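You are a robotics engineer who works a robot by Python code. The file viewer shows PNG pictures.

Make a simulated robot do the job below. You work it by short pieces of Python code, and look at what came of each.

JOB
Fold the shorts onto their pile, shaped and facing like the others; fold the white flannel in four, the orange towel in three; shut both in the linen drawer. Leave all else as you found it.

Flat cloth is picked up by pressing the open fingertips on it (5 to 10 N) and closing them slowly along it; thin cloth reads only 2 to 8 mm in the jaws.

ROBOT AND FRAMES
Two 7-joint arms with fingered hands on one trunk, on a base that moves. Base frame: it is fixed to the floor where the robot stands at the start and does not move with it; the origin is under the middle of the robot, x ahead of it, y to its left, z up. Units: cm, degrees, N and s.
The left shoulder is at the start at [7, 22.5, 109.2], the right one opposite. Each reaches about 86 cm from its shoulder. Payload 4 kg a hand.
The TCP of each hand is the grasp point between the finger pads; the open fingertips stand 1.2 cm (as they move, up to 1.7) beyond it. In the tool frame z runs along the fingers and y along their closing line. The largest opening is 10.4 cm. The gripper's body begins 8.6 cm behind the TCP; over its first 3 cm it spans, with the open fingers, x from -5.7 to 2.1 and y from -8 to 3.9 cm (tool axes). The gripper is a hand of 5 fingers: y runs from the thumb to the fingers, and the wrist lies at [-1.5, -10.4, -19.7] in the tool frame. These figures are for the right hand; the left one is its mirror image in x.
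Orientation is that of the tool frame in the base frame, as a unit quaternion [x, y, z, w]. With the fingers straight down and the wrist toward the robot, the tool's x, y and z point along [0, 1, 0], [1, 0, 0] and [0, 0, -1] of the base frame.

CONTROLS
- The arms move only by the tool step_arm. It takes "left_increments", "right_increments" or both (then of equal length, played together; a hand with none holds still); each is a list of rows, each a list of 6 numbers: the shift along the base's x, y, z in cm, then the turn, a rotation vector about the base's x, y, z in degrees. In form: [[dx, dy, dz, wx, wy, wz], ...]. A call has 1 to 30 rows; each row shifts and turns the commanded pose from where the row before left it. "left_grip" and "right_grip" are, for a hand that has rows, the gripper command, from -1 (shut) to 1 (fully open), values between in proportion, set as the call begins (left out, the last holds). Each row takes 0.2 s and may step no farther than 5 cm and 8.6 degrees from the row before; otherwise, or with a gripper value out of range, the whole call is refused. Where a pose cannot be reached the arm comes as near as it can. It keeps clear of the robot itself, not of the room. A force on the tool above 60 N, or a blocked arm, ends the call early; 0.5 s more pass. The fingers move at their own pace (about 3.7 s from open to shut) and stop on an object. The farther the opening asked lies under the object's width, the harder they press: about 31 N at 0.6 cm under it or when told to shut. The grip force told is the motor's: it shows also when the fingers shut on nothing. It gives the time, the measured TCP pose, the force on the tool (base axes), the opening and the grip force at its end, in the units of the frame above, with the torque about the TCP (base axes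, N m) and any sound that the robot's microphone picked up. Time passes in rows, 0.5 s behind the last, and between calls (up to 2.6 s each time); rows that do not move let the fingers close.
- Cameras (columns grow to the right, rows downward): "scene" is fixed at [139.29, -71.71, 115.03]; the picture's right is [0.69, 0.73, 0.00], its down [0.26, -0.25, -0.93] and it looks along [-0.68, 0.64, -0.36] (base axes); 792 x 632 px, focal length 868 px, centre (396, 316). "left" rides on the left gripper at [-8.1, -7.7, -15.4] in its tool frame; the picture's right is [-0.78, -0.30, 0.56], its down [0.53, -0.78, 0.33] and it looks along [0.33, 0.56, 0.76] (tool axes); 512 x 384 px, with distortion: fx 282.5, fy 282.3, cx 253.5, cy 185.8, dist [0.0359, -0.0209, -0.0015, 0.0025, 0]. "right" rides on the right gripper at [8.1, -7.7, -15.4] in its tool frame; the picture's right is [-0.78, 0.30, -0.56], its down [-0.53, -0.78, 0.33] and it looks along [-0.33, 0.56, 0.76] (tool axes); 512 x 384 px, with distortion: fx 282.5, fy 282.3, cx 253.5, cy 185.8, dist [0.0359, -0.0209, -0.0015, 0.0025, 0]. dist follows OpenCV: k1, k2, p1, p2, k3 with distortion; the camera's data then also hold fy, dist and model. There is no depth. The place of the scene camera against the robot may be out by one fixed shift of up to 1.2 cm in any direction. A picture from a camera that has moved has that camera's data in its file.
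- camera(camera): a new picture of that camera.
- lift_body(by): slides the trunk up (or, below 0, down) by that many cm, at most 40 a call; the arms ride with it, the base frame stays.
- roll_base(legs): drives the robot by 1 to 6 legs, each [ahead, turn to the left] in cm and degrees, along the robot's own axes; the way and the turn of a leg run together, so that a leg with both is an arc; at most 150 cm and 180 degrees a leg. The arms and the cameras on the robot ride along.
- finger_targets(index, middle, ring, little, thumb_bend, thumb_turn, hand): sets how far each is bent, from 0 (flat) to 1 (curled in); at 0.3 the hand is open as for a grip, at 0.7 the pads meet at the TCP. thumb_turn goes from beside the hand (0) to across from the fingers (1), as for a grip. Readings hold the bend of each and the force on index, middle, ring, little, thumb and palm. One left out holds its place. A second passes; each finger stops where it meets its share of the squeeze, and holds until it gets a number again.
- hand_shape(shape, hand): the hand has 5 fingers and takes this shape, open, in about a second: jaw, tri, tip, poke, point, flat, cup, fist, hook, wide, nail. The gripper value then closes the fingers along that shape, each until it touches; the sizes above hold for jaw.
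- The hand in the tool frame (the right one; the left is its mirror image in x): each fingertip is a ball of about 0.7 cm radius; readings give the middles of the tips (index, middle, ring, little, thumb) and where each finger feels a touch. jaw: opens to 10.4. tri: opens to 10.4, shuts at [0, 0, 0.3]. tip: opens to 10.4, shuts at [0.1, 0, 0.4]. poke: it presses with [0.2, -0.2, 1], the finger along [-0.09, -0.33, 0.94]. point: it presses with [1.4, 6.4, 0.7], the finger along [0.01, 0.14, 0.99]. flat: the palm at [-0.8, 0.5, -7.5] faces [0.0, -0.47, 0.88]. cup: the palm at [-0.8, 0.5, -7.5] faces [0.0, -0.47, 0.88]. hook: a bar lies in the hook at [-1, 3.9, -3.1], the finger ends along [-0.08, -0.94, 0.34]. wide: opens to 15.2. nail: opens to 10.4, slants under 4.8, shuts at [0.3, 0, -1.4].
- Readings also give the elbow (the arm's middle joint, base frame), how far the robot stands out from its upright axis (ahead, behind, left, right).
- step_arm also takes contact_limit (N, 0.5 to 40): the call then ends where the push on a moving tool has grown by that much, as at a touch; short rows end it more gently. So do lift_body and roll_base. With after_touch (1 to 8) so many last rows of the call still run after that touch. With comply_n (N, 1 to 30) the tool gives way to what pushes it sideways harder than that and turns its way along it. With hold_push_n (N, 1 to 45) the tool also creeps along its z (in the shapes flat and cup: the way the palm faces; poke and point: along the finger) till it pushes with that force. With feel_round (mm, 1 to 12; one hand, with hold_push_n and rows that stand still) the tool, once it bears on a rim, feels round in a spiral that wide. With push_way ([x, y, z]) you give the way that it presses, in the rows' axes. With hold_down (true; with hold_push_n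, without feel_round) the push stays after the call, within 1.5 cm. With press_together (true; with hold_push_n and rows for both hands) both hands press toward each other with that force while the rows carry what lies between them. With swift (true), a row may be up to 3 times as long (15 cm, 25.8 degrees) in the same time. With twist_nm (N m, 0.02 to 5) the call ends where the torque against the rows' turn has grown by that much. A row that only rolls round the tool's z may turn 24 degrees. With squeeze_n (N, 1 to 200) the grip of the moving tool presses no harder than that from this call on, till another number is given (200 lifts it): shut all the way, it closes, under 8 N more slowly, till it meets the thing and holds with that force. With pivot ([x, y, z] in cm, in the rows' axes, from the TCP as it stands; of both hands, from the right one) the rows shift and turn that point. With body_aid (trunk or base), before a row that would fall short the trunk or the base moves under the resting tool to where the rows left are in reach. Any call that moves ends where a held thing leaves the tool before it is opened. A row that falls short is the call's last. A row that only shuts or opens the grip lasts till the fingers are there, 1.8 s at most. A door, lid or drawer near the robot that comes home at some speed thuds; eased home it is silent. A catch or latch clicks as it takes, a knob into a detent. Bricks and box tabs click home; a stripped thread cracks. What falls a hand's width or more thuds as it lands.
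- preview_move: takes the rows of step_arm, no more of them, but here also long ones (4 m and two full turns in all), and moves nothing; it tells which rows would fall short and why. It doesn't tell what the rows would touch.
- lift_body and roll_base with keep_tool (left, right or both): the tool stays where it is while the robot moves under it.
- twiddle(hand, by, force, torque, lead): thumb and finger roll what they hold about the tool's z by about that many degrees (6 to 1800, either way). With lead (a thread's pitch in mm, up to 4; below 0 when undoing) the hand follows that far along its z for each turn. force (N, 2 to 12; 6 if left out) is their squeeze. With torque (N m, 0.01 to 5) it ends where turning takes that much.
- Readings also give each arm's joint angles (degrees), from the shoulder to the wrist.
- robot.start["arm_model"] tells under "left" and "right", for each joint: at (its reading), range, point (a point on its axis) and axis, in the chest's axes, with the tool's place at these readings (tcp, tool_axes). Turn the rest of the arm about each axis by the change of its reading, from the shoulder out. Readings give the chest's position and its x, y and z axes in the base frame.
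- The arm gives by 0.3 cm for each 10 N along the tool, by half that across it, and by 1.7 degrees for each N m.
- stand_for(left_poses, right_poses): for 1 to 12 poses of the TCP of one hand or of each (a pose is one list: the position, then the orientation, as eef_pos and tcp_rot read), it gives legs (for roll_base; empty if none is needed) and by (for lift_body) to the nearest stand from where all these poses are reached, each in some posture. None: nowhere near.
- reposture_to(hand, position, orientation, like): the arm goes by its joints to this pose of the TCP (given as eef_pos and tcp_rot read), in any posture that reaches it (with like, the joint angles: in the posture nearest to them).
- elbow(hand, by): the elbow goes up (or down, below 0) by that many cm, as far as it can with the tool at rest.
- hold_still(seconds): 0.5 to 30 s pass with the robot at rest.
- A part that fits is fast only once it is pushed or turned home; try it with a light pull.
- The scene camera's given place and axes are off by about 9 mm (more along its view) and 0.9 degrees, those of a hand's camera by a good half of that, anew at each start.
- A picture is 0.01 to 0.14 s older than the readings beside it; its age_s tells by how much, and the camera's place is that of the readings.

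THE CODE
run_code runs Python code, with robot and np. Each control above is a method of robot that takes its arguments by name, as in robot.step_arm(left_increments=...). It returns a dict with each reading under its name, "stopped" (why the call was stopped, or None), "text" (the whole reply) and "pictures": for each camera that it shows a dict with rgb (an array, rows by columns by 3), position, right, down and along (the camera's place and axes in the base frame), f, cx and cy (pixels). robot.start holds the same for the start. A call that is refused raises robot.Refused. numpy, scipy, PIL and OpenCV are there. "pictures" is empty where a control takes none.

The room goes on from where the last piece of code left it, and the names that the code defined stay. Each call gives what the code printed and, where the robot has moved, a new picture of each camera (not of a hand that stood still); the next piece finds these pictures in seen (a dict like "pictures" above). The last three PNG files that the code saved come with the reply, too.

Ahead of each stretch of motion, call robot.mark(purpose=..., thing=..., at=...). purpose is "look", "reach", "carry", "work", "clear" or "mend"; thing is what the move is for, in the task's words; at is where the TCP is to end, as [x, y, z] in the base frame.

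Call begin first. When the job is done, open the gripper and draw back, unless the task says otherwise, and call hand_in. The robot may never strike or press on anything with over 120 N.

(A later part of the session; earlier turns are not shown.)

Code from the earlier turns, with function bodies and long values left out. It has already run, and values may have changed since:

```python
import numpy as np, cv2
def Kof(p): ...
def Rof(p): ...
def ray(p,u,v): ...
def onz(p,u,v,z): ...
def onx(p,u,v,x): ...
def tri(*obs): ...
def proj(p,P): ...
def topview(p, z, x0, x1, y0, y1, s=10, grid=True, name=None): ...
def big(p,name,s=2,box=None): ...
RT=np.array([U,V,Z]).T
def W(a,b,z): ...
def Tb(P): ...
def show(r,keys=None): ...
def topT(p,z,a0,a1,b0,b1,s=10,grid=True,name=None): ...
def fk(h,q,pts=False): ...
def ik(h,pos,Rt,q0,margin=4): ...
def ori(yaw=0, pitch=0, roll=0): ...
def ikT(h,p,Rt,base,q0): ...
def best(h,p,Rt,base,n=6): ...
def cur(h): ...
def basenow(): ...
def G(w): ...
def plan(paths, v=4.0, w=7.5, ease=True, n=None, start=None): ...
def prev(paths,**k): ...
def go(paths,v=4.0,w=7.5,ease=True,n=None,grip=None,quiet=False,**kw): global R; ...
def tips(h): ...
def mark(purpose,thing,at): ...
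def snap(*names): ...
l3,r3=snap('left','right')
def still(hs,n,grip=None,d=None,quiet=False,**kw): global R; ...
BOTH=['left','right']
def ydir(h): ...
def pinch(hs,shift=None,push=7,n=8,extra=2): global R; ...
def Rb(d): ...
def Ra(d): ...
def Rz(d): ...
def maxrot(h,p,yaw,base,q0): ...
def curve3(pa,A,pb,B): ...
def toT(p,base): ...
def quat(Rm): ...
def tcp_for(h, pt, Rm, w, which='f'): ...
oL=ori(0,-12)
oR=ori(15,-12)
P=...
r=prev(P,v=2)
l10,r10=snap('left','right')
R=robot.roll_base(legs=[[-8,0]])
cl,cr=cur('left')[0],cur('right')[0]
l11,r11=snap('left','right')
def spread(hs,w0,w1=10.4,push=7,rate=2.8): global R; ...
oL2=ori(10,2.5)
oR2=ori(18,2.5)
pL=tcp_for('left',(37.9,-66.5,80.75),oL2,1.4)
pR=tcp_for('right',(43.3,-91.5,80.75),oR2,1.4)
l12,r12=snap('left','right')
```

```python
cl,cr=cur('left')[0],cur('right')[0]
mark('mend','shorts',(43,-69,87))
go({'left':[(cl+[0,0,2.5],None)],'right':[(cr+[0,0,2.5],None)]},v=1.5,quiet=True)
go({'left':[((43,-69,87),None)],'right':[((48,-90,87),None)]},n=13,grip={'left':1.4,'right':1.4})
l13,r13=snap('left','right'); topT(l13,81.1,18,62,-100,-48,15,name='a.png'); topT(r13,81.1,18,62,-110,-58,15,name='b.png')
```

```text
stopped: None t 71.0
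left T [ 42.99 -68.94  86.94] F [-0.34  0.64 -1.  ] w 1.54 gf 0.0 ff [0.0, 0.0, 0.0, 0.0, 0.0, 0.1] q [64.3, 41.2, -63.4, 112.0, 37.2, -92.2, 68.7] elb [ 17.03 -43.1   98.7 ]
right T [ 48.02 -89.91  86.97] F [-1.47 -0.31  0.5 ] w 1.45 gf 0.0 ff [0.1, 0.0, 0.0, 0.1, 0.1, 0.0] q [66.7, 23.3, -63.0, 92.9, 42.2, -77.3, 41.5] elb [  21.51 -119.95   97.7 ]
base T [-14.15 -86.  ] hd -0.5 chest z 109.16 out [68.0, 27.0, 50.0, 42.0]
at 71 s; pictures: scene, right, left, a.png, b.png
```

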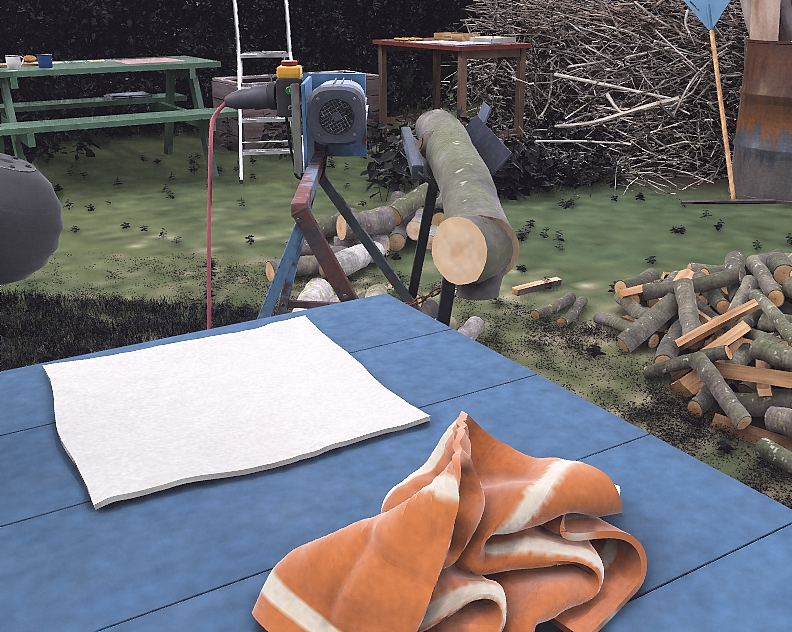

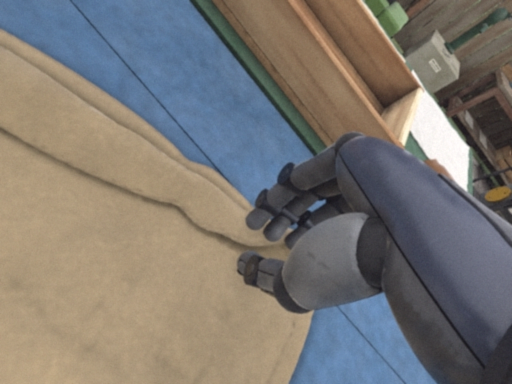

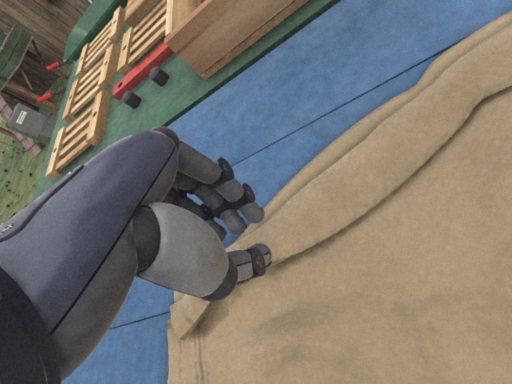

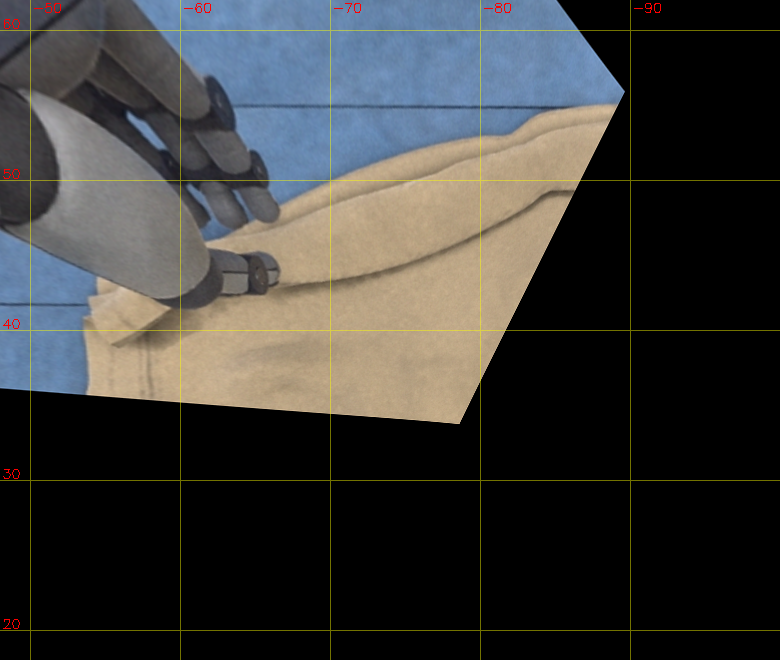

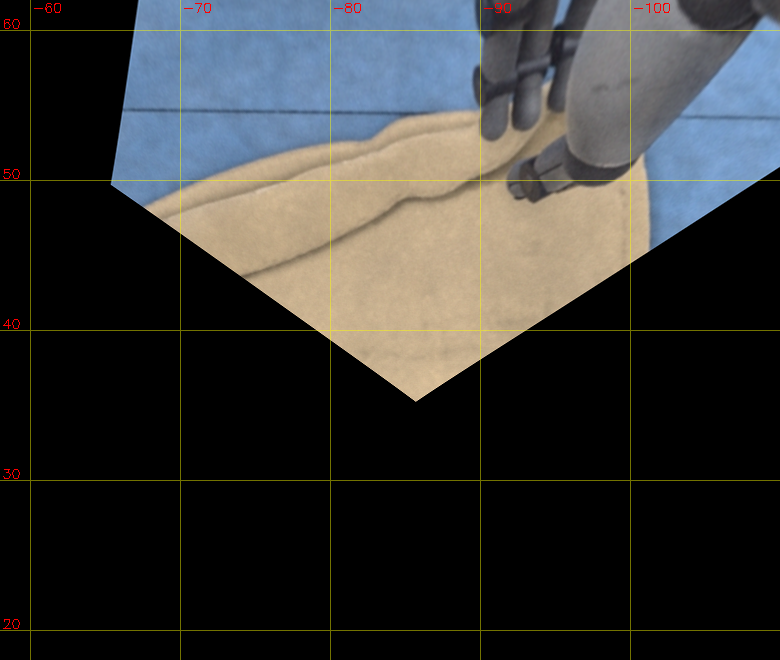

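```python
oL2=ori(0,0.5); oR2=ori(27,0.5)
pL=tcp_for('left',(42.1,-59.8,80.7),oL2,1.4); pR=tcp_for('right',(46.1,-78.5,80.7),oR2,1.4)
mark('mend','shorts',pL+[4.5,0,0])
P={'left':[(pL+[0,0,2.5],oL2),(pL,oL2)],'right':[(pR+[0,0,2.5],oR2),(pR,oR2)]}
r=prev(P,v=2.2)
if 'every row is in reach' in r['text']:
    go(P,v=2.2)
    still(BOTH,3,hold_push_n=7,push_way=[0,0,-1],quiet=True); print(tips('left')[[0,1,4]],tips('right')[[0,1,4]])
    spread(BOTH,1.4); print(tips('left')[[0,1,4]],tips('right')[[0,1,4]])
l14,r14=snap('left','right'); topT(l14,81,18,62,-100,-48,15,name='a.png'); topT(r14,81,18,62,-110,-58,15,name='b.png')
```

```text
8 rows: every row is in reach
left fingertips at the last pose, as now bent (base frame): [[96.3, -73.7, 81.4], [96.7, -72.0, 81.5], [97.1, -70.5, 81.7], [97.6, -69.0, 83.0], [93.6, -72.5, 81.5]]
right fingertips at the last pose, as now bent (base frame): [[96.3, -91.2, 81.4], [96.7, -92.8, 81.4], [97.2, -94.3, 81.8], [97.8, -95.8, 83.0], [93.7, -92.5, 81.5]]
stopped: None t 73.1
left T [ 40.64 -60.08  81.93] F [-0.59 -1.56  1.9 ] w 1.56 gf 0.1 ff [0.0, 0.1, 0.0, 0.1, 0.0, 0.0] q [55.0, 59.3, -61.5, 114.6, 43.5, -71.3, 54.7] elb [  8.77 -35.96  99.5 ]
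right T [ 44.65 -78.91  81.85] F [-0.73  0.05  2.2 ] w 1.47 gf 0.1 ff [0.0, 0.0, 0.0, 0.0, 0.0, 0.0] q [64.3, 10.0, -69.1, 85.6, 38.5, -74.0, 41.4] elb [  22.58 -112.46   95.6 ]
base T [-14.15 -86.  ] hd -0.5 chest z 109.21 out [65.0, 27.0, 58.0, 34.0]
[[ 42.09 -60.73  81.4 ]
 [ 41.98 -58.97  81.35]
 [ 39.13 -60.2   81.47]] [[ 45.63 -77.78  81.28]
 [ 46.35 -79.32  81.23]
 [ 43.33 -79.58  81.41]]
stopped: None t 78.1
left T [ 45.08 -60.18  81.38] F [-2.08  0.17  6.8 ] w 9.83 gf 0.1 ff [0.0, 0.0, 0.0, 0.0, 0.0, 0.0] q [57.3, 53.2, -61.5, 103.7, 44.7, -69.7, 49.0] elb [ 11.56 -38.03  98.6 ]
right T [ 48.47 -77.    81.2 ] F [-2.11 -2.08  6.9 ] w 9.61 gf 0.0 ff [0.1, 0.0, 0.0, 0.0, 0.1, 0.1] q [66.3, 3.6, -68.4, 71.4, 40.1, -69.1, 35.6] elb [  23.22 -108.75   96.6 ]
base T [-14.15 -86.  ] hd -0.5 chest z 109.2 out [71.0, 27.0, 56.0, 31.0]
[[ 50.89 -60.72  81.06]
 [ 51.01 -59.05  80.99]
 [ 39.34 -60.35  81.2 ]] [[ 53.15 -74.    80.75]
 [ 54.18 -75.34  80.84]
 [ 43.32 -79.58  81.04]]
at 78 s; pictures: scene, right, left, a.png, b.png
```

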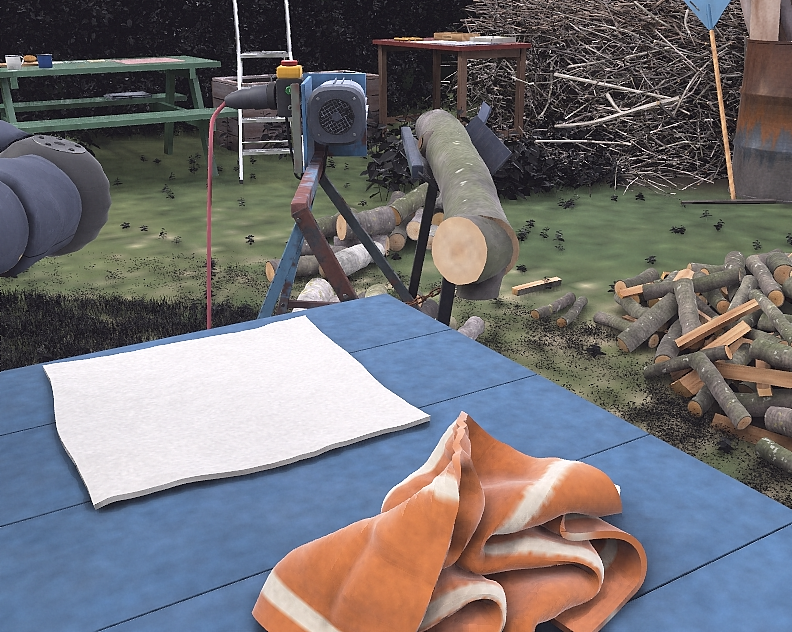

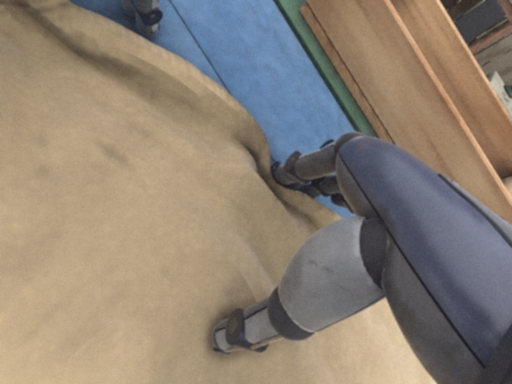

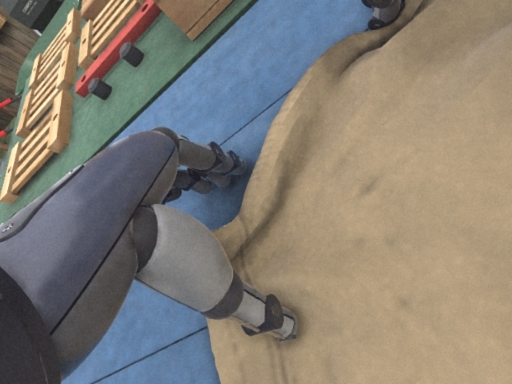

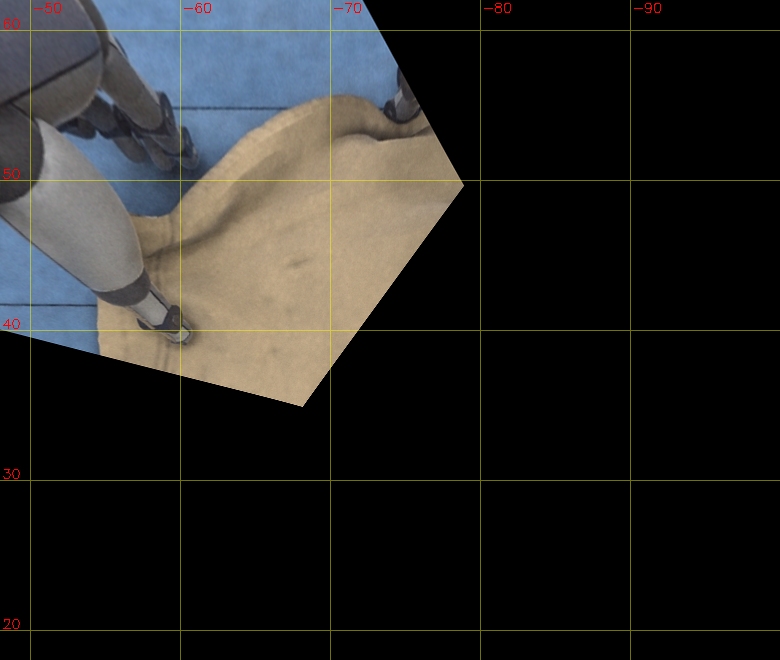

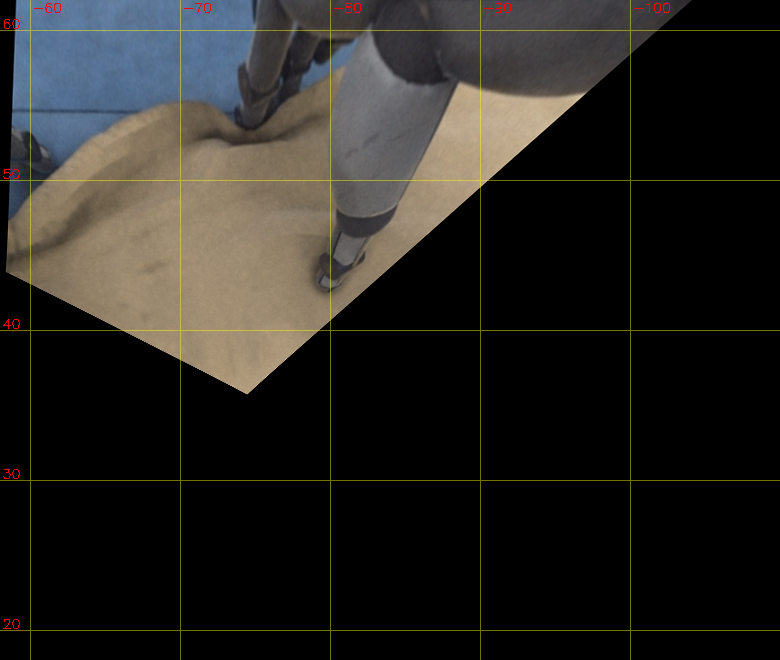

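```python
cl,cr=cur('left')[0],cur('right')[0]
mark('reach','shorts',(48,-72,95))
P={'left':[(cl+[0.5,0,4],None),((47,-64,92),ori(-35)),((48,-72,95),ori(-70))],'right':[(cr+[0.5,0,4],None),((40,-86,92),ori(48)),((31,-90,95),ori(70))]}
r=prev(P,v=3.5)
if 'every row is in reach' in r['text']: go(P,v=3.5,grip={'left':6.5,'right':6.5})
l15,r15=snap('left','right'); topT(l15,80.8,18,66,-112,-48,14,name='a.png'); topT(r15,80.8,18,66,-112,-48,14,name='b.png')
```

```text
13 rows: every row is in reach
left fingertips at the last pose, as now bent (base frame): [[100.1, -91.9, 94.3], [101.8, -91.7, 94.2], [103.4, -91.5, 94.6], [104.9, -91.0, 96.5], [99.1, -80.2, 94.3]]
right fingertips at the last pose, as now bent (base frame): [[82.0, -95.1, 94.2], [83.7, -95.6, 94.2], [85.2, -96.4, 94.6], [86.3, -97.5, 96.5], [76.6, -105.0, 94.3]]
stopped: None t 81.2
left T [ 48.18 -71.94  94.59] F [-0.14  0.17  0.  ] w 6.56 gf 0.0 ff [0.0, 0.0, 0.0, 0.0, 0.0, 0.1] q [76.4, 33.7, -56.3, 74.9, 92.1, -80.4, -33.5] elb [ 20.94 -46.56 103.6 ]
right T [ 31.21 -89.97  94.55] F [-0.73 -0.87  0.1 ] w 6.49 gf 0.0 ff [0.1, 0.0, 0.0, 0.0, 0.0, 0.0] q [67.0, 34.6, -52.5, 115.7, 80.8, -81.4, 2.0] elb [  18.89 -125.92   99.3 ]
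base T [-14.15 -86.  ] hd -0.5 chest z 109.16 out [69.0, 27.0, 48.0, 48.0]
at 81 s; pictures: scene, right, left, a.png, b.png
```

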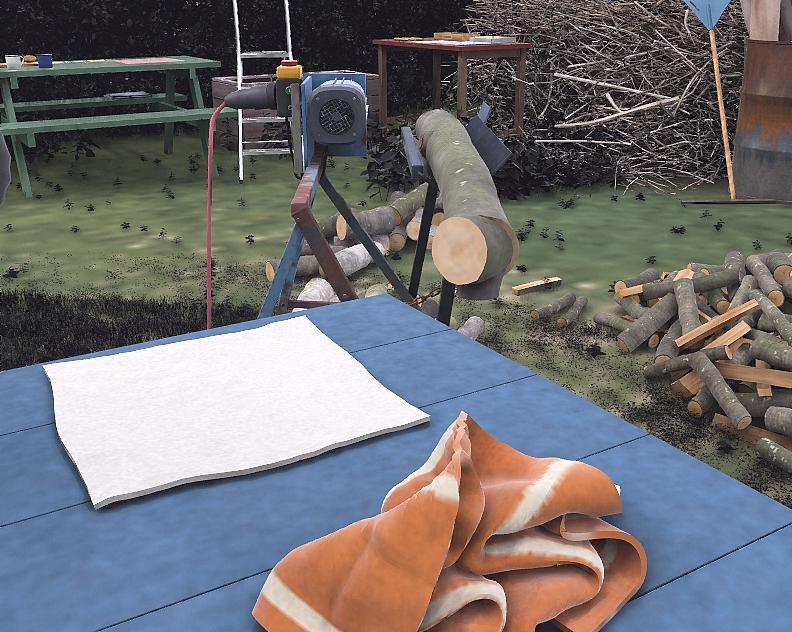

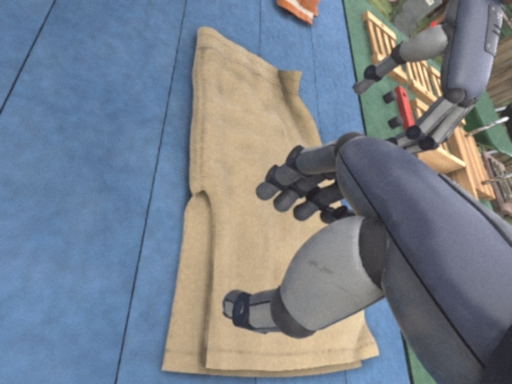

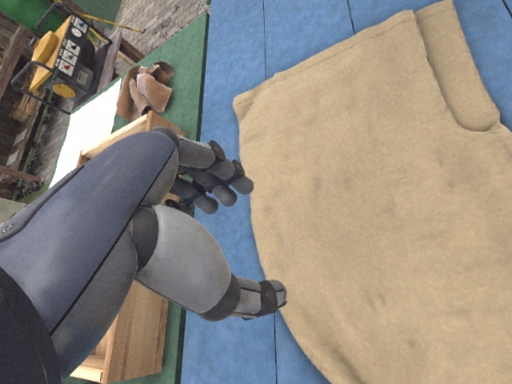

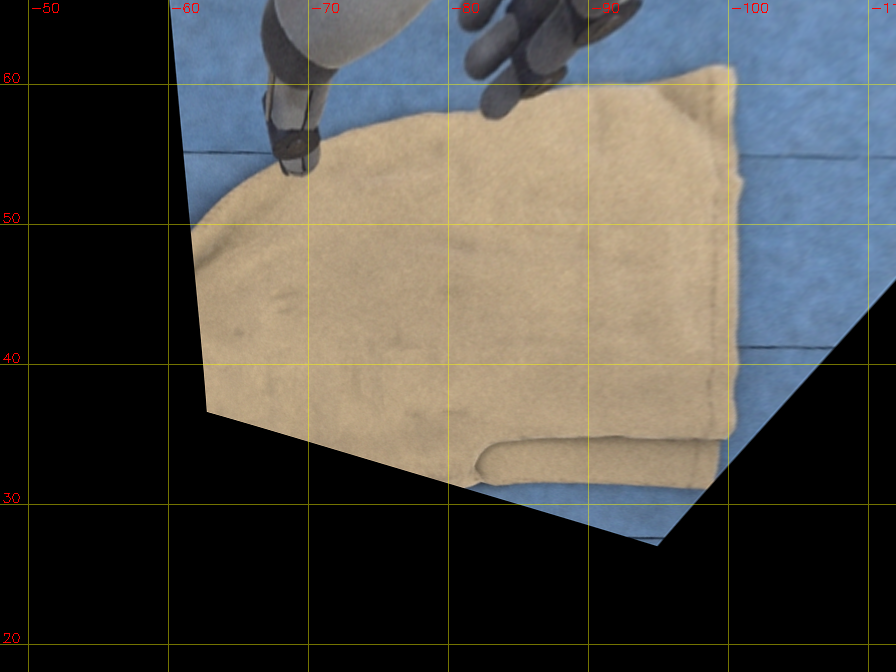

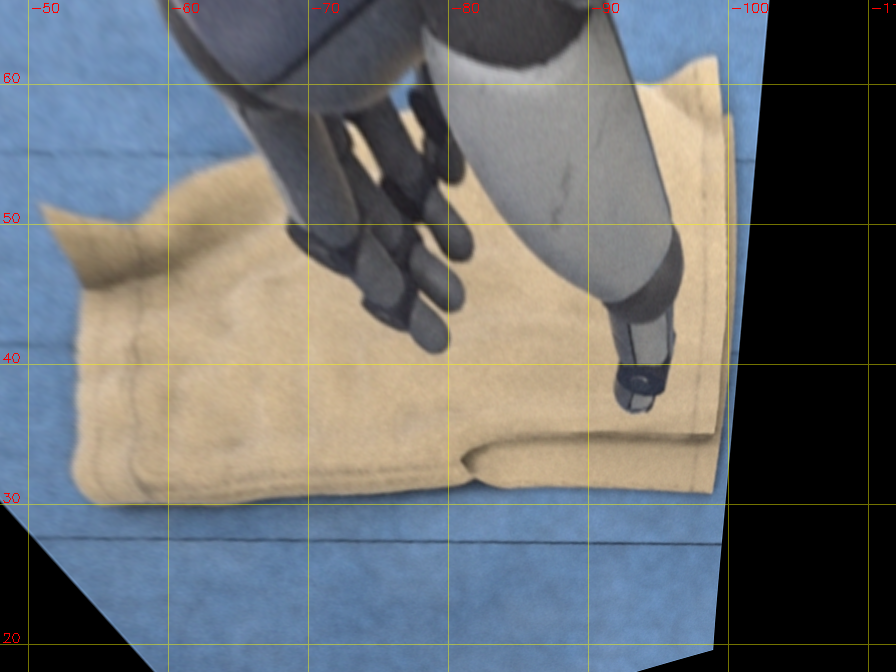

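```python
oL3=ori(-84); oR3=ori(86)
mark('reach','shorts',(52,-79.5,81.6))
P={'left':[((51.8,-79,87),oL3),((52,-79.5,81.9),oL3)],'right':[((33.6,-80.2,87),oR3),((33.8,-79.5,81.9),oR3)]}
r=prev(P,v=2.5)
if 'every row is in reach' in r['text']:
    go(P,v=2.5); still(BOTH,4,hold_push_n=8,quiet=True); show(R)
    mark('work','shorts',(52,-79.5,81.6))
    pinch(BOTH,0,push=8,n=12,extra=2); print(R['left_fingertips'],R['right_fingertips'])
l16,r16=snap('left','right'); big(l16,'a.png',2); big(r16,'b.png',2)
```

```text
9 rows: every row is in reach
left fingertips at the last pose, as now bent (base frame): [[101.1, -98.1, 81.5], [102.8, -98.1, 81.5], [104.4, -98.4, 81.9], [105.9, -98.8, 83.1], [102.5, -90.2, 81.6]]
right fingertips at the last pose, as now bent (base frame): [[84.8, -86.4, 81.5], [86.5, -86.9, 81.5], [88.0, -87.3, 81.9], [89.6, -87.5, 83.1], [83.2, -94.2, 81.6]]
stopped: None t 83.4
left T [ 51.97 -79.49  81.92] F [-0.19 -0.55  0.7 ] w 6.56 gf 0.1 ff [0.0, 0.1, 0.0, 0.0, 0.1, 0.1] q [70.6, 15.3, -58.4, 48.6, 90.1, -75.8, -59.3] elb [ 23.86 -56.47  99.5 ]
right T [ 33.77 -79.45  81.83] F [ 0.79 -0.34  1.2 ] w 6.49 gf 0.1 ff [0.1, 0.0, 0.0, 0.1, 0.0, 0.0] q [59.8, 17.5, -64.1, 94.7, 74.2, -71.5, -20.1] elb [  20.72 -116.74   93.8 ]
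base T [-14.15 -86.  ] hd -0.5 chest z 109.16 out [72.0, 27.0, 38.0, 38.0]
stopped: None t 84.7
left T [ 51.95 -79.52  81.53] F [0.06 1.14 6.1 ] w 6.36 gf 0.2 ff [0.0, 0.1, 0.1, 0.1, 0.0, 0.1] q [70.2, 15.1, -58.2, 48.2, 90.0, -75.3, -59.9] elb [ 23.79 -56.59  99.2 ]
right T [ 33.75 -79.43  81.47] F [ 0.63 -0.58  6.6 ] w 6.49 gf 0.1 ff [0.0, 0.0, 0.1, 0.0, 0.0, 0.1] q [59.2, 17.6, -64.1, 94.5, 73.9, -70.8, -20.6] elb [  20.63 -116.76   93.5 ]
base T [-14.15 -86.  ] hd -0.5 chest z 109.16 out [72.0, 27.0, 37.0, 38.0]
stopped: None t 91.1
left T [ 51.89 -79.51  81.52] F [0.48 1.12 7.6 ] w 0.0 gf 31.2 ff [0.0, 0.1, 0.0, 0.0, 0.1, 0.0] q [70.1, 15.2, -58.2, 48.5, 89.8, -75.2, -59.8] elb [ 23.76 -56.49  99.2 ]
right T [ 33.71 -79.34  81.57] F [ 0.82 -0.95  9.8 ] w 0.0 gf 31.0 ff [0.0, 0.0, 0.1, 0.0, 0.0, 0.1] q [59.4, 17.4, -64.1, 94.4, 73.9, -70.9, -20.6] elb [  20.61 -116.67   93.6 ]
base T [-14.15 -86.  ] hd -0.5 chest z 109.16 out [72.0, 27.0, 38.0, 38.0]
[[-0.6, -0.13, 0.22], [1.16, -0.28, 0.27], [2.7, -0.03, 0.12], [4.27, 0.09, -1.43], [-0.11, -1.91, 0.29]] [[0.67, 0.48, 0.48], [-0.7, 0.41, 0.4], [-2.88, -0.02, 0.01], [-4.09, 0.11, -1.17], [0.09, -1.26, 0.36]]
at 91 s; pictures: scene, right, left, a.png, b.png
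```

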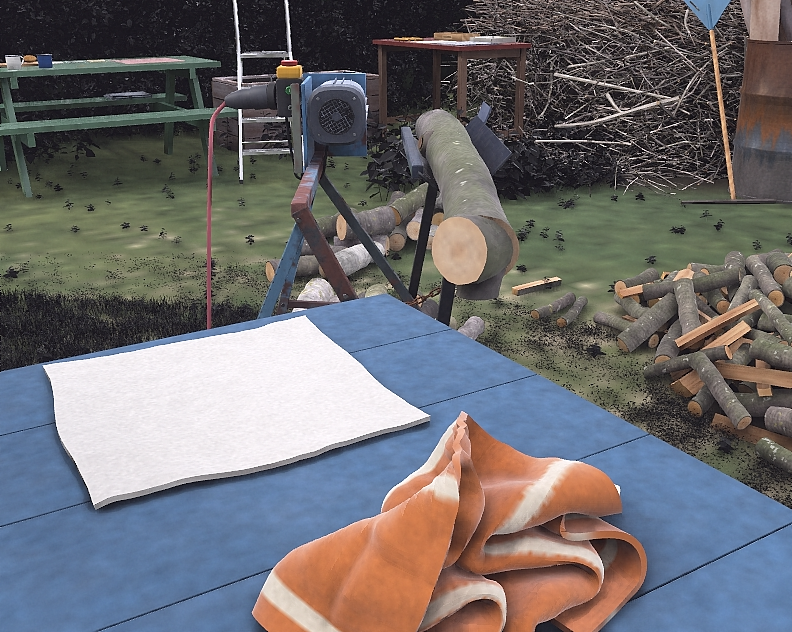

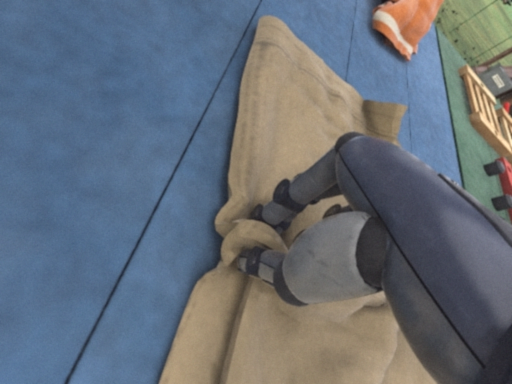

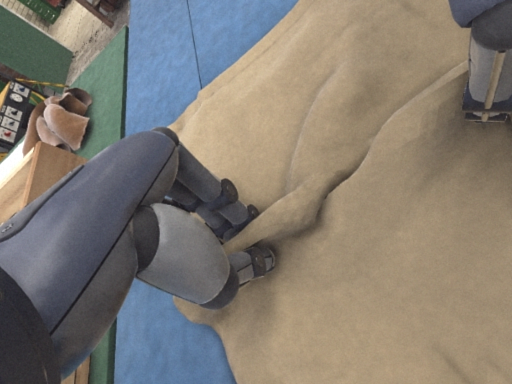

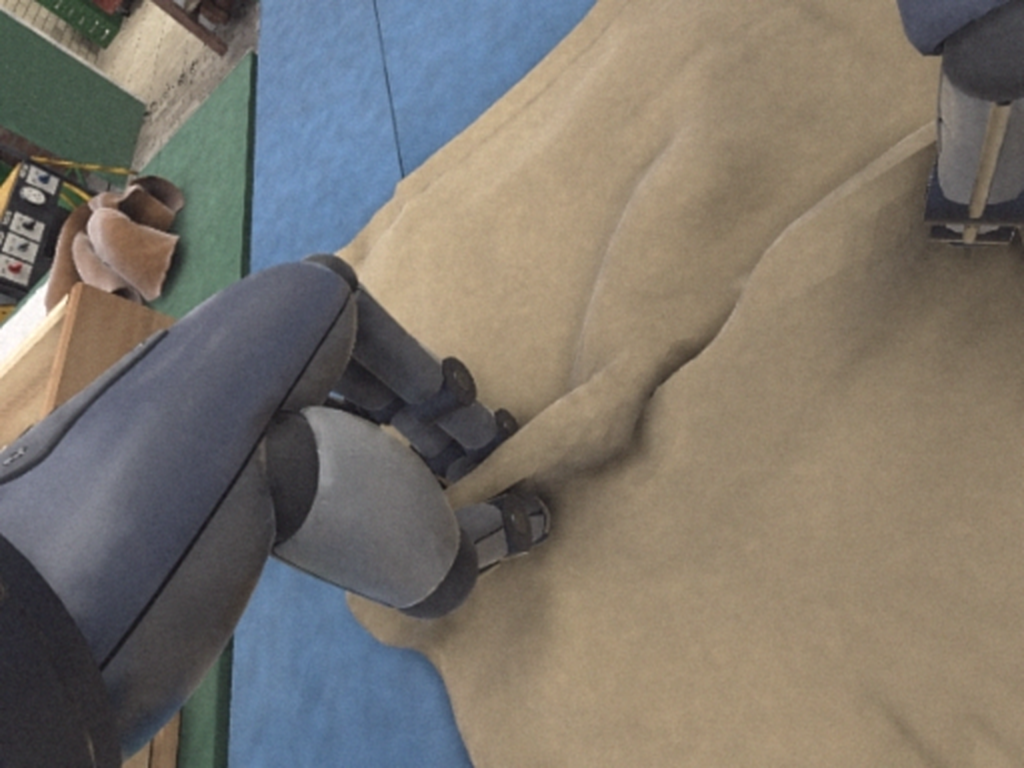

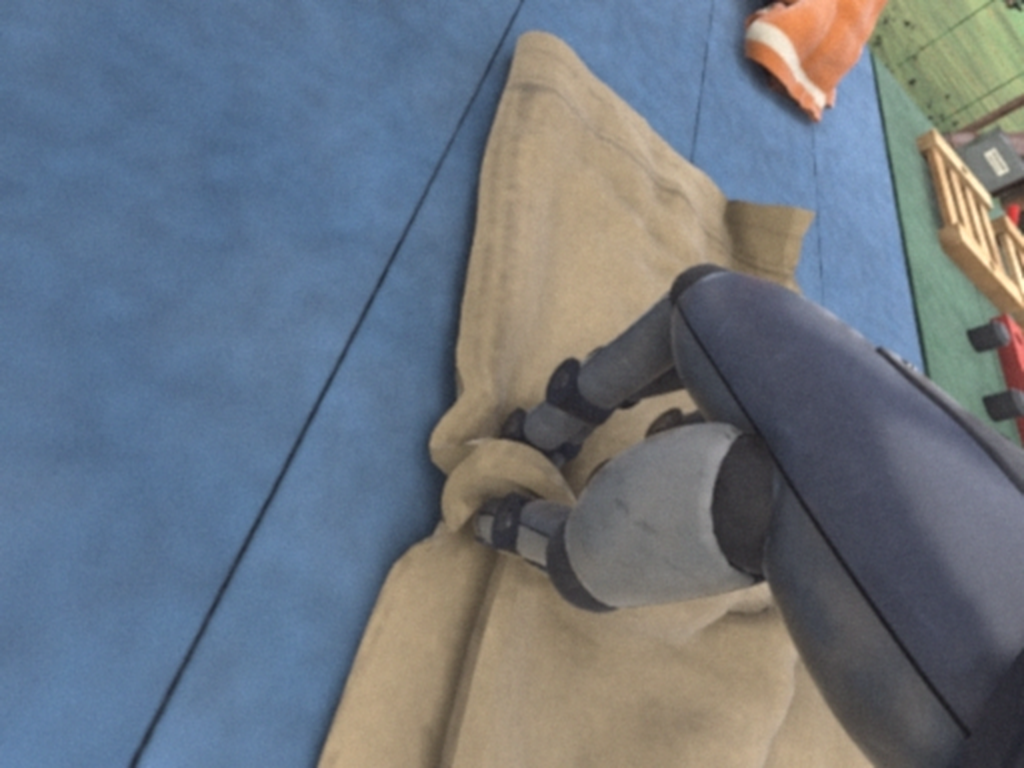

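```python
mark('carry','shorts',(51,-80,95))
go({'left':[((51,-80,95),None)],'right':[((32.3,-80,95),None)]},v=2.5)
l17,r17=snap('left','right'); big(l17,'a.png',2); big(r17,'b.png',2)
```

```text
stopped: None t 92.9
left T [ 51.08 -79.99  94.4 ] F [-0.23 -0.36 -0.6 ] w 0.0 gf 30.7 ff [0.0, 0.0, 0.0, 0.0, 0.0, 0.0] q [79.9, 16.1, -54.4, 54.0, 90.6, -85.6, -49.4] elb [ 24.97 -55.93 104.7 ]
right T [ 32.34 -80.09  94.54] F [ 0.69 -0.36 -0.9 ] w 0.0 gf 31.2 ff [0.0, 0.0, 0.0, 0.1, 0.0, 0.0] q [71.0, 16.5, -56.9, 99.5, 82.3, -82.8, -11.0] elb [  23.39 -116.28   99.7 ]
base T [-14.15 -86.  ] hd -0.5 chest z 109.15 out [72.0, 27.0, 38.0, 37.0]
at 93 s; pictures: scene, right, left, a.png, b.png
```

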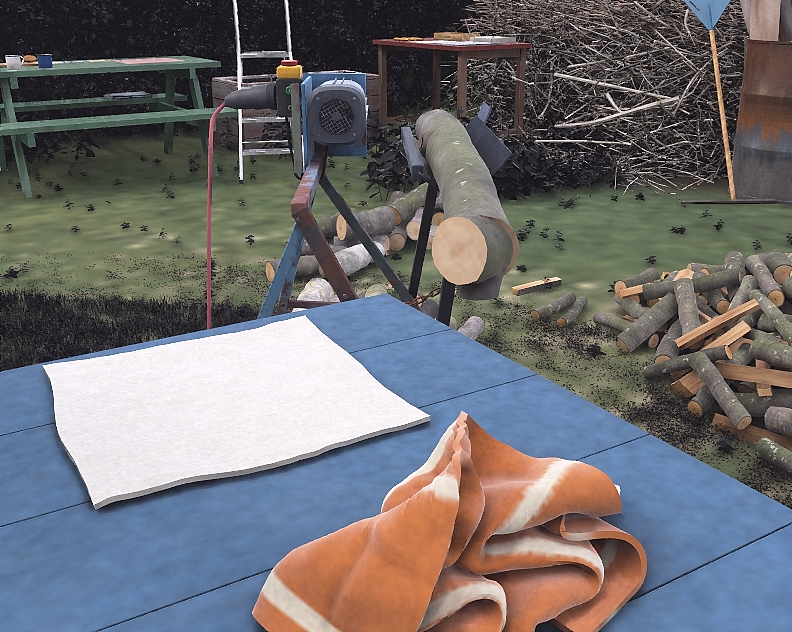

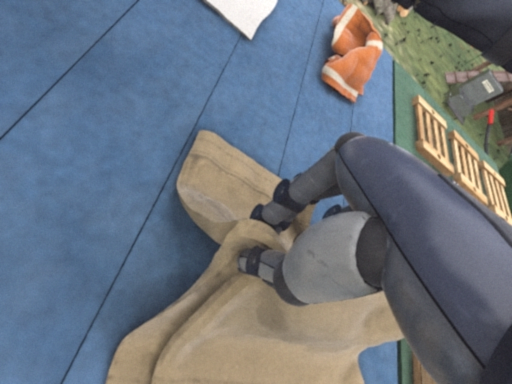

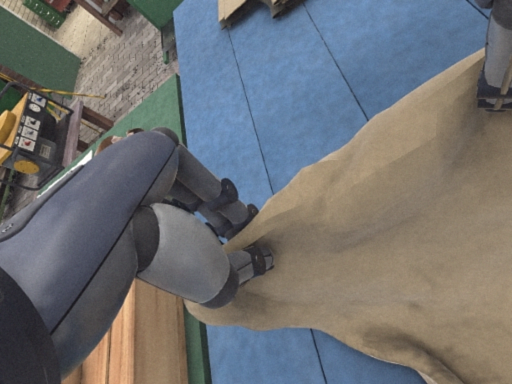

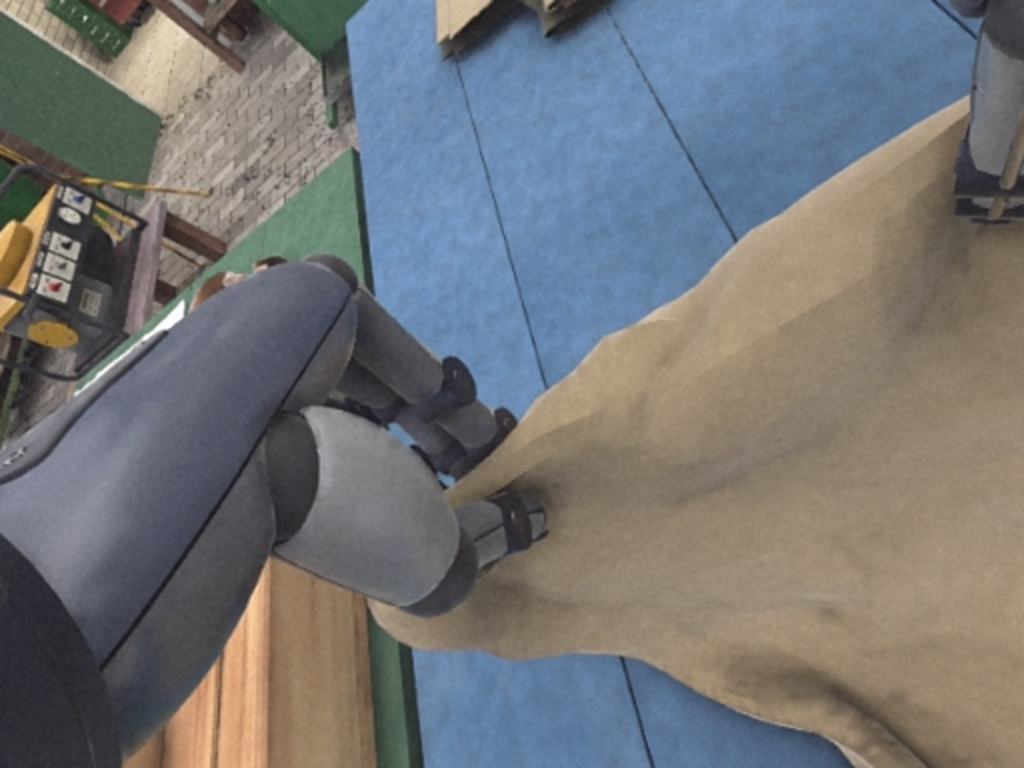

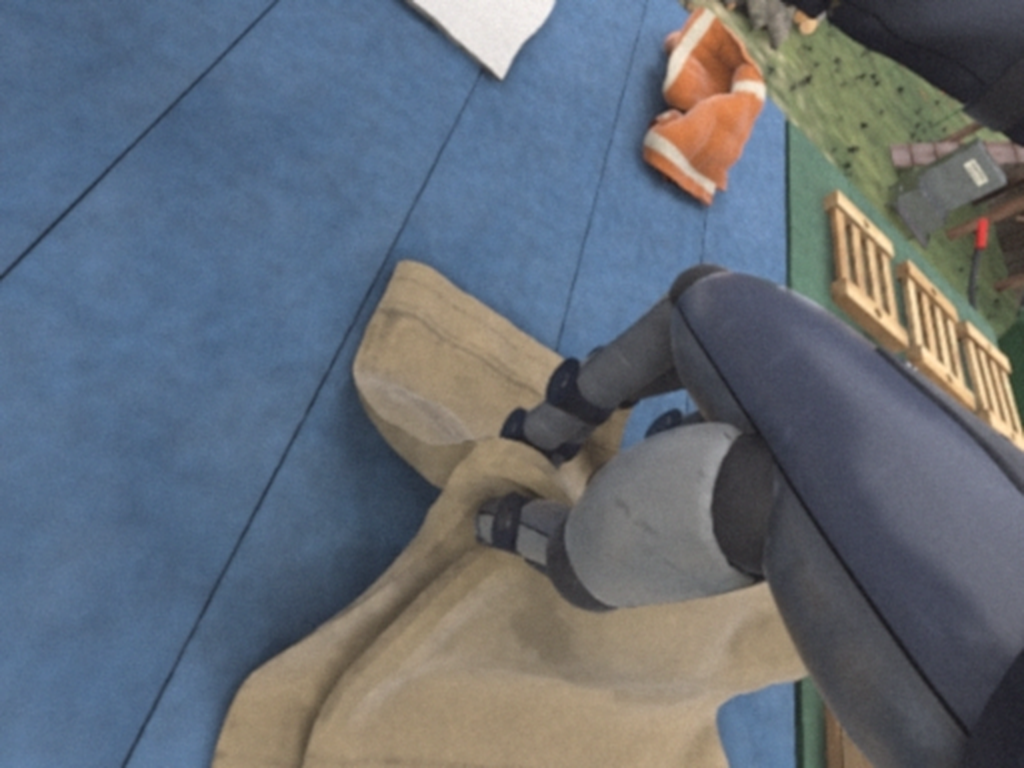

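```python
for z in (10,20,30,40):
    P_=np.array([Tb(onz(r3,*uv,z))[:2] for uv in [(0,229),(14,249),(25,285),(21,328),(0,368)]])-[-33.47,-85.73]
    print(z,P_.round().tolist(),np.linalg.norm(P_,axis=1))
for base in [(-14,-118,-15,109.2),(-16,-120,-20,109.2),(-14,-118,-22,109.2)]:
    print(base)
    for h,p,o in [('left',(45.9,-116,108),ori(-84)),('right',(27.7,-116,108),ori(86)),('left',(45.9,-144.8,85),Ra(15)@ori(-78)),('right',(27.7,-144,85),Ra(20)@ori(84))]:
        q,e=ikT(h,p,o,base,R[h+'_joint angles']); print('  ',h,p,round(e,2),q.round())
```

```text
10 [[25.0, 11.0], [27.0, 5.0], [26.0, -5.0], [23.0, -14.0], [17.0, -21.0]] [27.5  27.03 26.82 27.18 27.03]
20 [[26.0, 8.0], [27.0, 3.0], [27.0, -6.0], [24.0, -14.0], [19.0, -20.0]] [26.95 26.97 27.2  27.57 27.17]
30 [[26.0, 6.0], [27.0, 1.0], [27.0, -7.0], [24.0, -14.0], [20.0, -19.0]] [26.63 27.03 27.6  27.97 27.39]
40 [[26.0, 3.0], [27.0, -1.0], [27.0, -7.0], [25.0, -14.0], [21.0, -18.0]] [26.52 27.21 28.01 28.37 27.68]
(-14, -118, -15, 109.2)
   left (45.9, -116, 108) 0.0 [ 86.  37. -47.  80.  96. -96. -24.]
   right (27.7, -116, 108) 0.0 [ 87.   1. -52.  91.  95. -92. -11.]
   left (45.9, -144.8, 85) 0.0 [ 81. -12. -69.  32.  72. -73. -23.]
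   right (27.7, -144, 85) 0.0 [ 41.  41. -32.  95. 107. -86. -62.]
(-16, -120, -20, 109.2)
   left (45.9, -116, 108) 0.0 [ 85.  45. -45.  80.  97. -97. -27.]
   right (27.7, -116, 108) 0.0 [ 89.  -9. -53.  79.  93. -91. -18.]
   left (45.9, -144.8, 85) 0.0 [ 79.   0. -68.  44.  70. -75. -19.]
   right (27.7, -144, 85) 0.0 [ 48.  30. -39.  87. 104. -87. -62.]
(-14, -118, -22, 109.2)
   left (45.9, -116, 108) 0.0 [ 84.  48. -45.  87.  98. -96. -21.]
   right (27.7, -116, 108) 0.0 [ 88.  -7. -53.  84.  95. -92. -16.]
   left (45.9, -144.8, 85) 0.0 [ 78.   2. -68.  50.  69. -76. -14.]
   right (27.7, -144, 85) 0.0 [ 47.  31. -39.  88. 105. -88. -63.]
at 93 s; pictures: none, as the robot has not moved
```

```python
mark('carry','shorts',(46,-116,109))
P={'left':[((47,-74,104),ori(-76)),((41.9,-64.6,109.5),ori(-65))],'right':[((28.7,-76.5,104),ori(94)),((24.4,-70.6,109.5),ori(105))]}
r=prev(P,v=2.5)
if 'every row is in reach' in r['text']:
    go(P,v=2.5)
    R=robot.roll_base(legs=[[0,-89],[32,0],[0,69.5]]); show(R)
l18,r18=snap('left','right'); big(l18,'a.png',2); big(r18,'b.png',2)
```

```text
12 rows: every row is in reach
left fingertips at the last pose, as now bent (base frame): [[94.7, -77.6, 109.2], [96.4, -77.1, 109.1], [97.9, -76.8, 109.4], [99.4, -76.6, 110.8], [94.8, -75.7, 109.3]]
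right fingertips at the last pose, as now bent (base frame): [[76.4, -79.3, 109.0], [77.6, -79.2, 109.1], [79.8, -79.7, 109.5], [81.2, -79.5, 110.7], [77.1, -81.1, 109.1]]
stopped: None t 95.9
left T [ 41.93 -64.56 109.33] F [ 0.69 -0.36 -2.3 ] w 0.0 gf 30.7 ff [0.1, 0.0, 0.1, 0.1, 0.1, 0.1] q [87.8, 42.7, -47.4, 81.9, 98.6, -97.0, -22.3] elb [ 18.47 -42.18 109.3 ]
right T [ 24.42 -70.66 109.41] F [-0.06  0.29 -0.1 ] w 0.0 gf 30.4 ff [0.0, 0.1, 0.0, 0.0, 0.0, 0.1] q [92.1, -2.1, -54.7, 85.8, 99.5, -89.3, -14.1] elb [  25.63 -105.68  111.3 ]
base T [-14.15 -86.  ] hd -0.5 chest z 108.91 out [63.0, 27.0, 52.0, 31.0]
stopped: None t 105.5
left T [  45.69 -116.6   109.4 ] F [ 0.75 -0.66 -3.3 ] w 0.0 gf 31.0 ff [0.0, 0.1, 0.0, 0.0, 0.0, 0.0] q [87.9, 42.7, -47.3, 82.1, 98.3, -97.0, -21.7] elb [ 31.2  -87.63 109.3 ]
right T [  27.21 -116.42  109.44] F [-1.65  0.06  0.  ] w 0.0 gf 30.5 ff [0.1, 0.0, 0.1, 0.1, 0.0, 0.0] q [92.1, -2.3, -54.6, 85.5, 99.5, -89.5, -14.2] elb [  16.47 -149.65  111.3 ]
base T [ -14.12 -117.88] hd -20.1 chest z 108.9 out [63.0, 27.0, 52.0, 31.0]
at 105 s; pictures: scene, right, left, a.png, b.png
```

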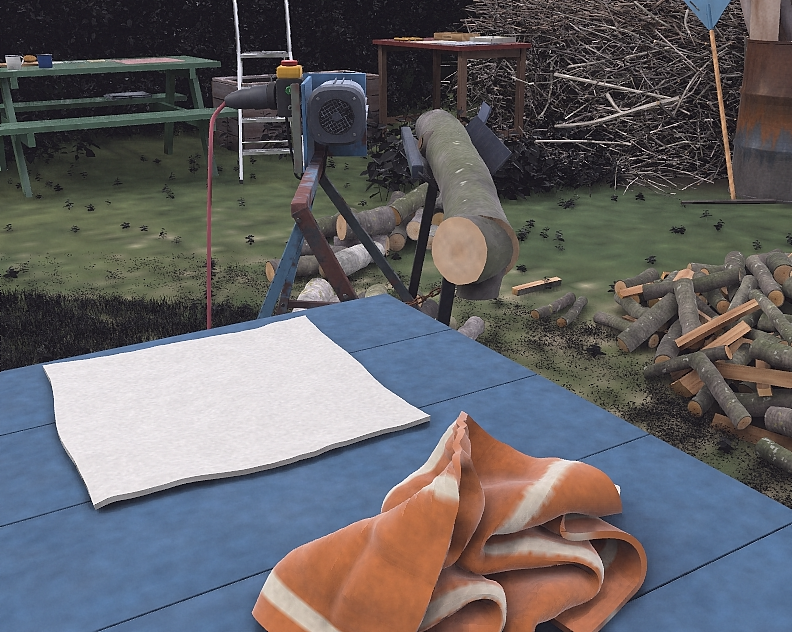

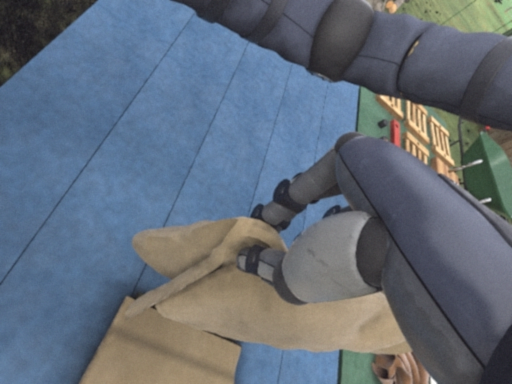

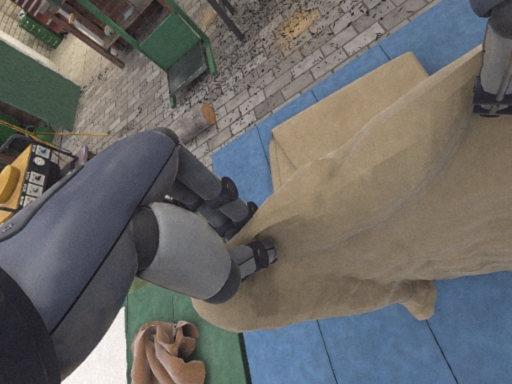

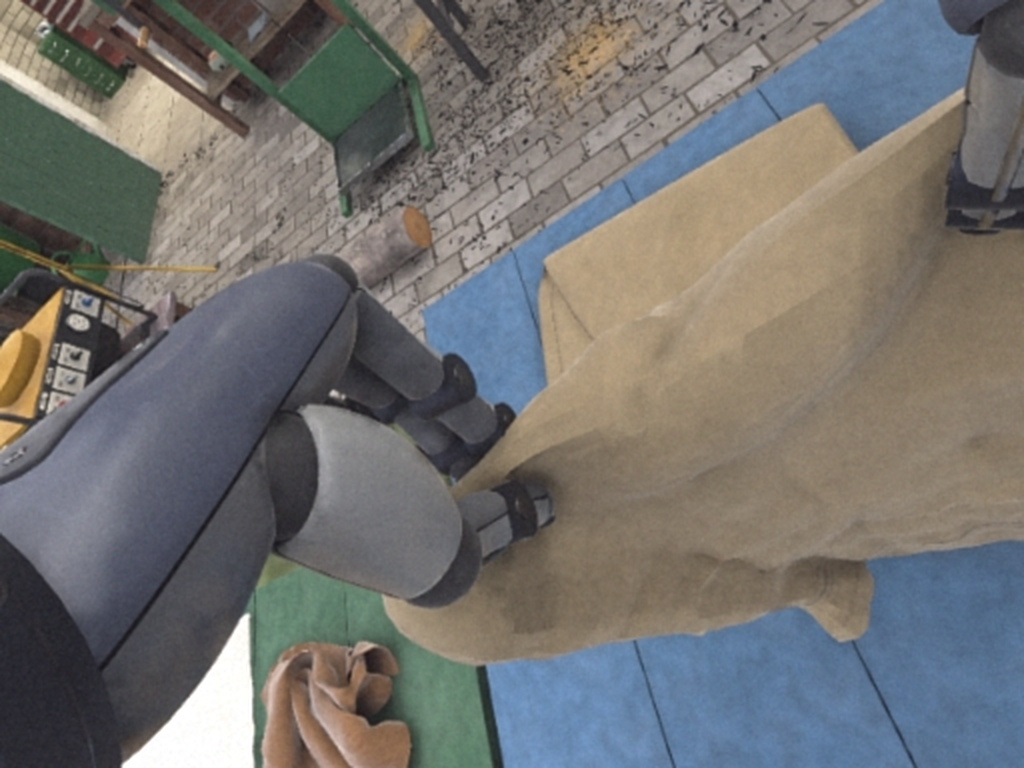

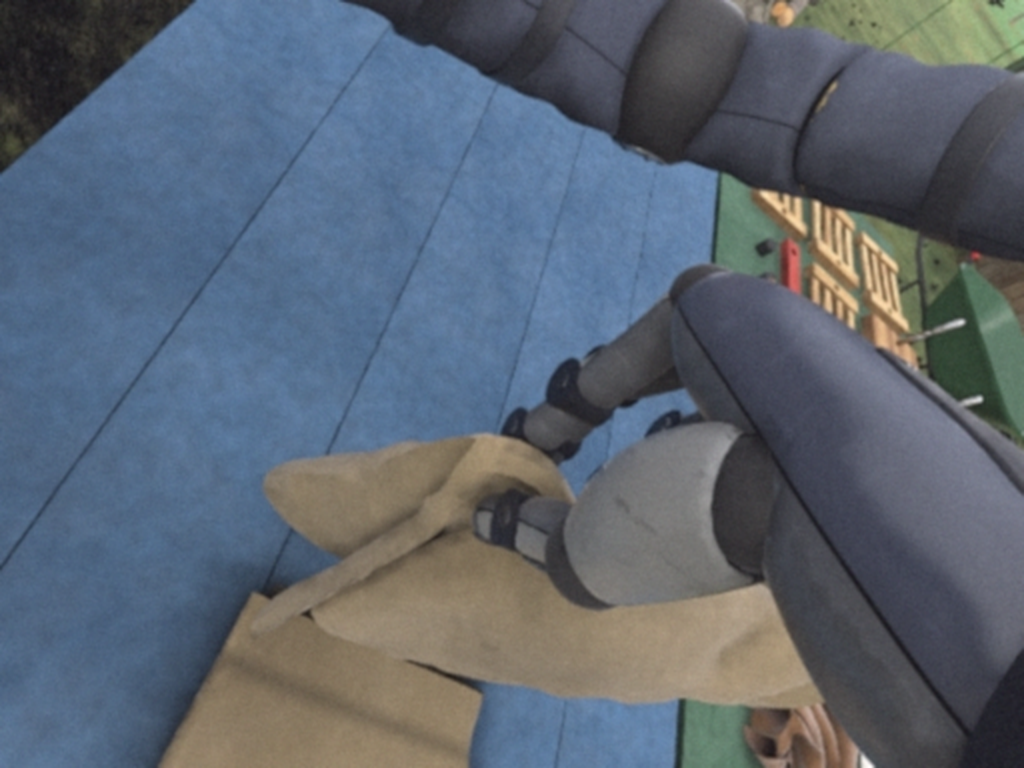

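```python
print('pile',[Tb(onz(r18,*uv,82.2))[:2] for uv in [(126.5,296.5),(241.5,346)]],[Tb(onz(l18,*uv,82.2))[:2] for uv in [(411,51.5),(272.5,130)]])
mark('carry','shorts',(45.9,-144.5,85.3))
wp=[(-117.5,103,0),(-120.5,99.8,0),(-129,98,5),(-137,92,12)]
P={'left':[((46.4,b,z),Ra(t)@ori(-82)) for b,z,t in wp],'right':[((28.0,b+0.4,z),Ra(t)@ori(86)) for b,z,t in wp]}
r=prev(P,v=2)
if 'every row is in reach' in r['text']: go(P,v=2)
l19,r19=snap('left','right'); big(l19,'a.png',2); big(r19,'b.png',2)
```

```text
pile [array([  26.34, -119.5 ]), array([  45.43, -120.91])] [array([  24.35, -146.26]), array([  50.83, -148.33])]
17 rows: every row is in reach
left fingertips at the last pose, as now bent (base frame): [[84.1, -149.3, 91.6], [85.8, -149.1, 91.7], [87.4, -149.4, 92.0], [88.8, -149.9, 93.4], [84.3, -147.7, 92.1]]
right fingertips at the last pose, as now bent (base frame): [[66.3, -144.3, 91.7], [67.5, -144.5, 91.8], [69.3, -145.9, 92.0], [70.8, -146.3, 93.2], [66.4, -146.0, 91.4]]
stopped: None t 109.5
left T [  46.43 -137.02   91.98] F [ 0.38 -0.84 -0.7 ] w 0.0 gf 31.1 ff [0.1, 0.1, 0.0, 0.0, 0.0, 0.0] q [80.8, 13.6, -63.4, 64.4, 76.0, -82.6, -16.5] elb [  32.4  -104.34  104.8 ]
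right T [  28.02 -136.53   92.02] F [-1.35  0.12  1.5 ] w 0.0 gf 31.3 ff [0.0, 0.1, 0.1, 0.1, 0.0, 0.0] q [62.1, 30.9, -50.5, 97.7, 105.1, -82.7, -46.1] elb [   3.97 -164.88   96.6 ]
base T [ -14.12 -117.88] hd -20.1 chest z 109.09 out [71.0, 27.0, 37.0, 46.0]
at 110 s; pictures: scene, right, left, a.png, b.png
```

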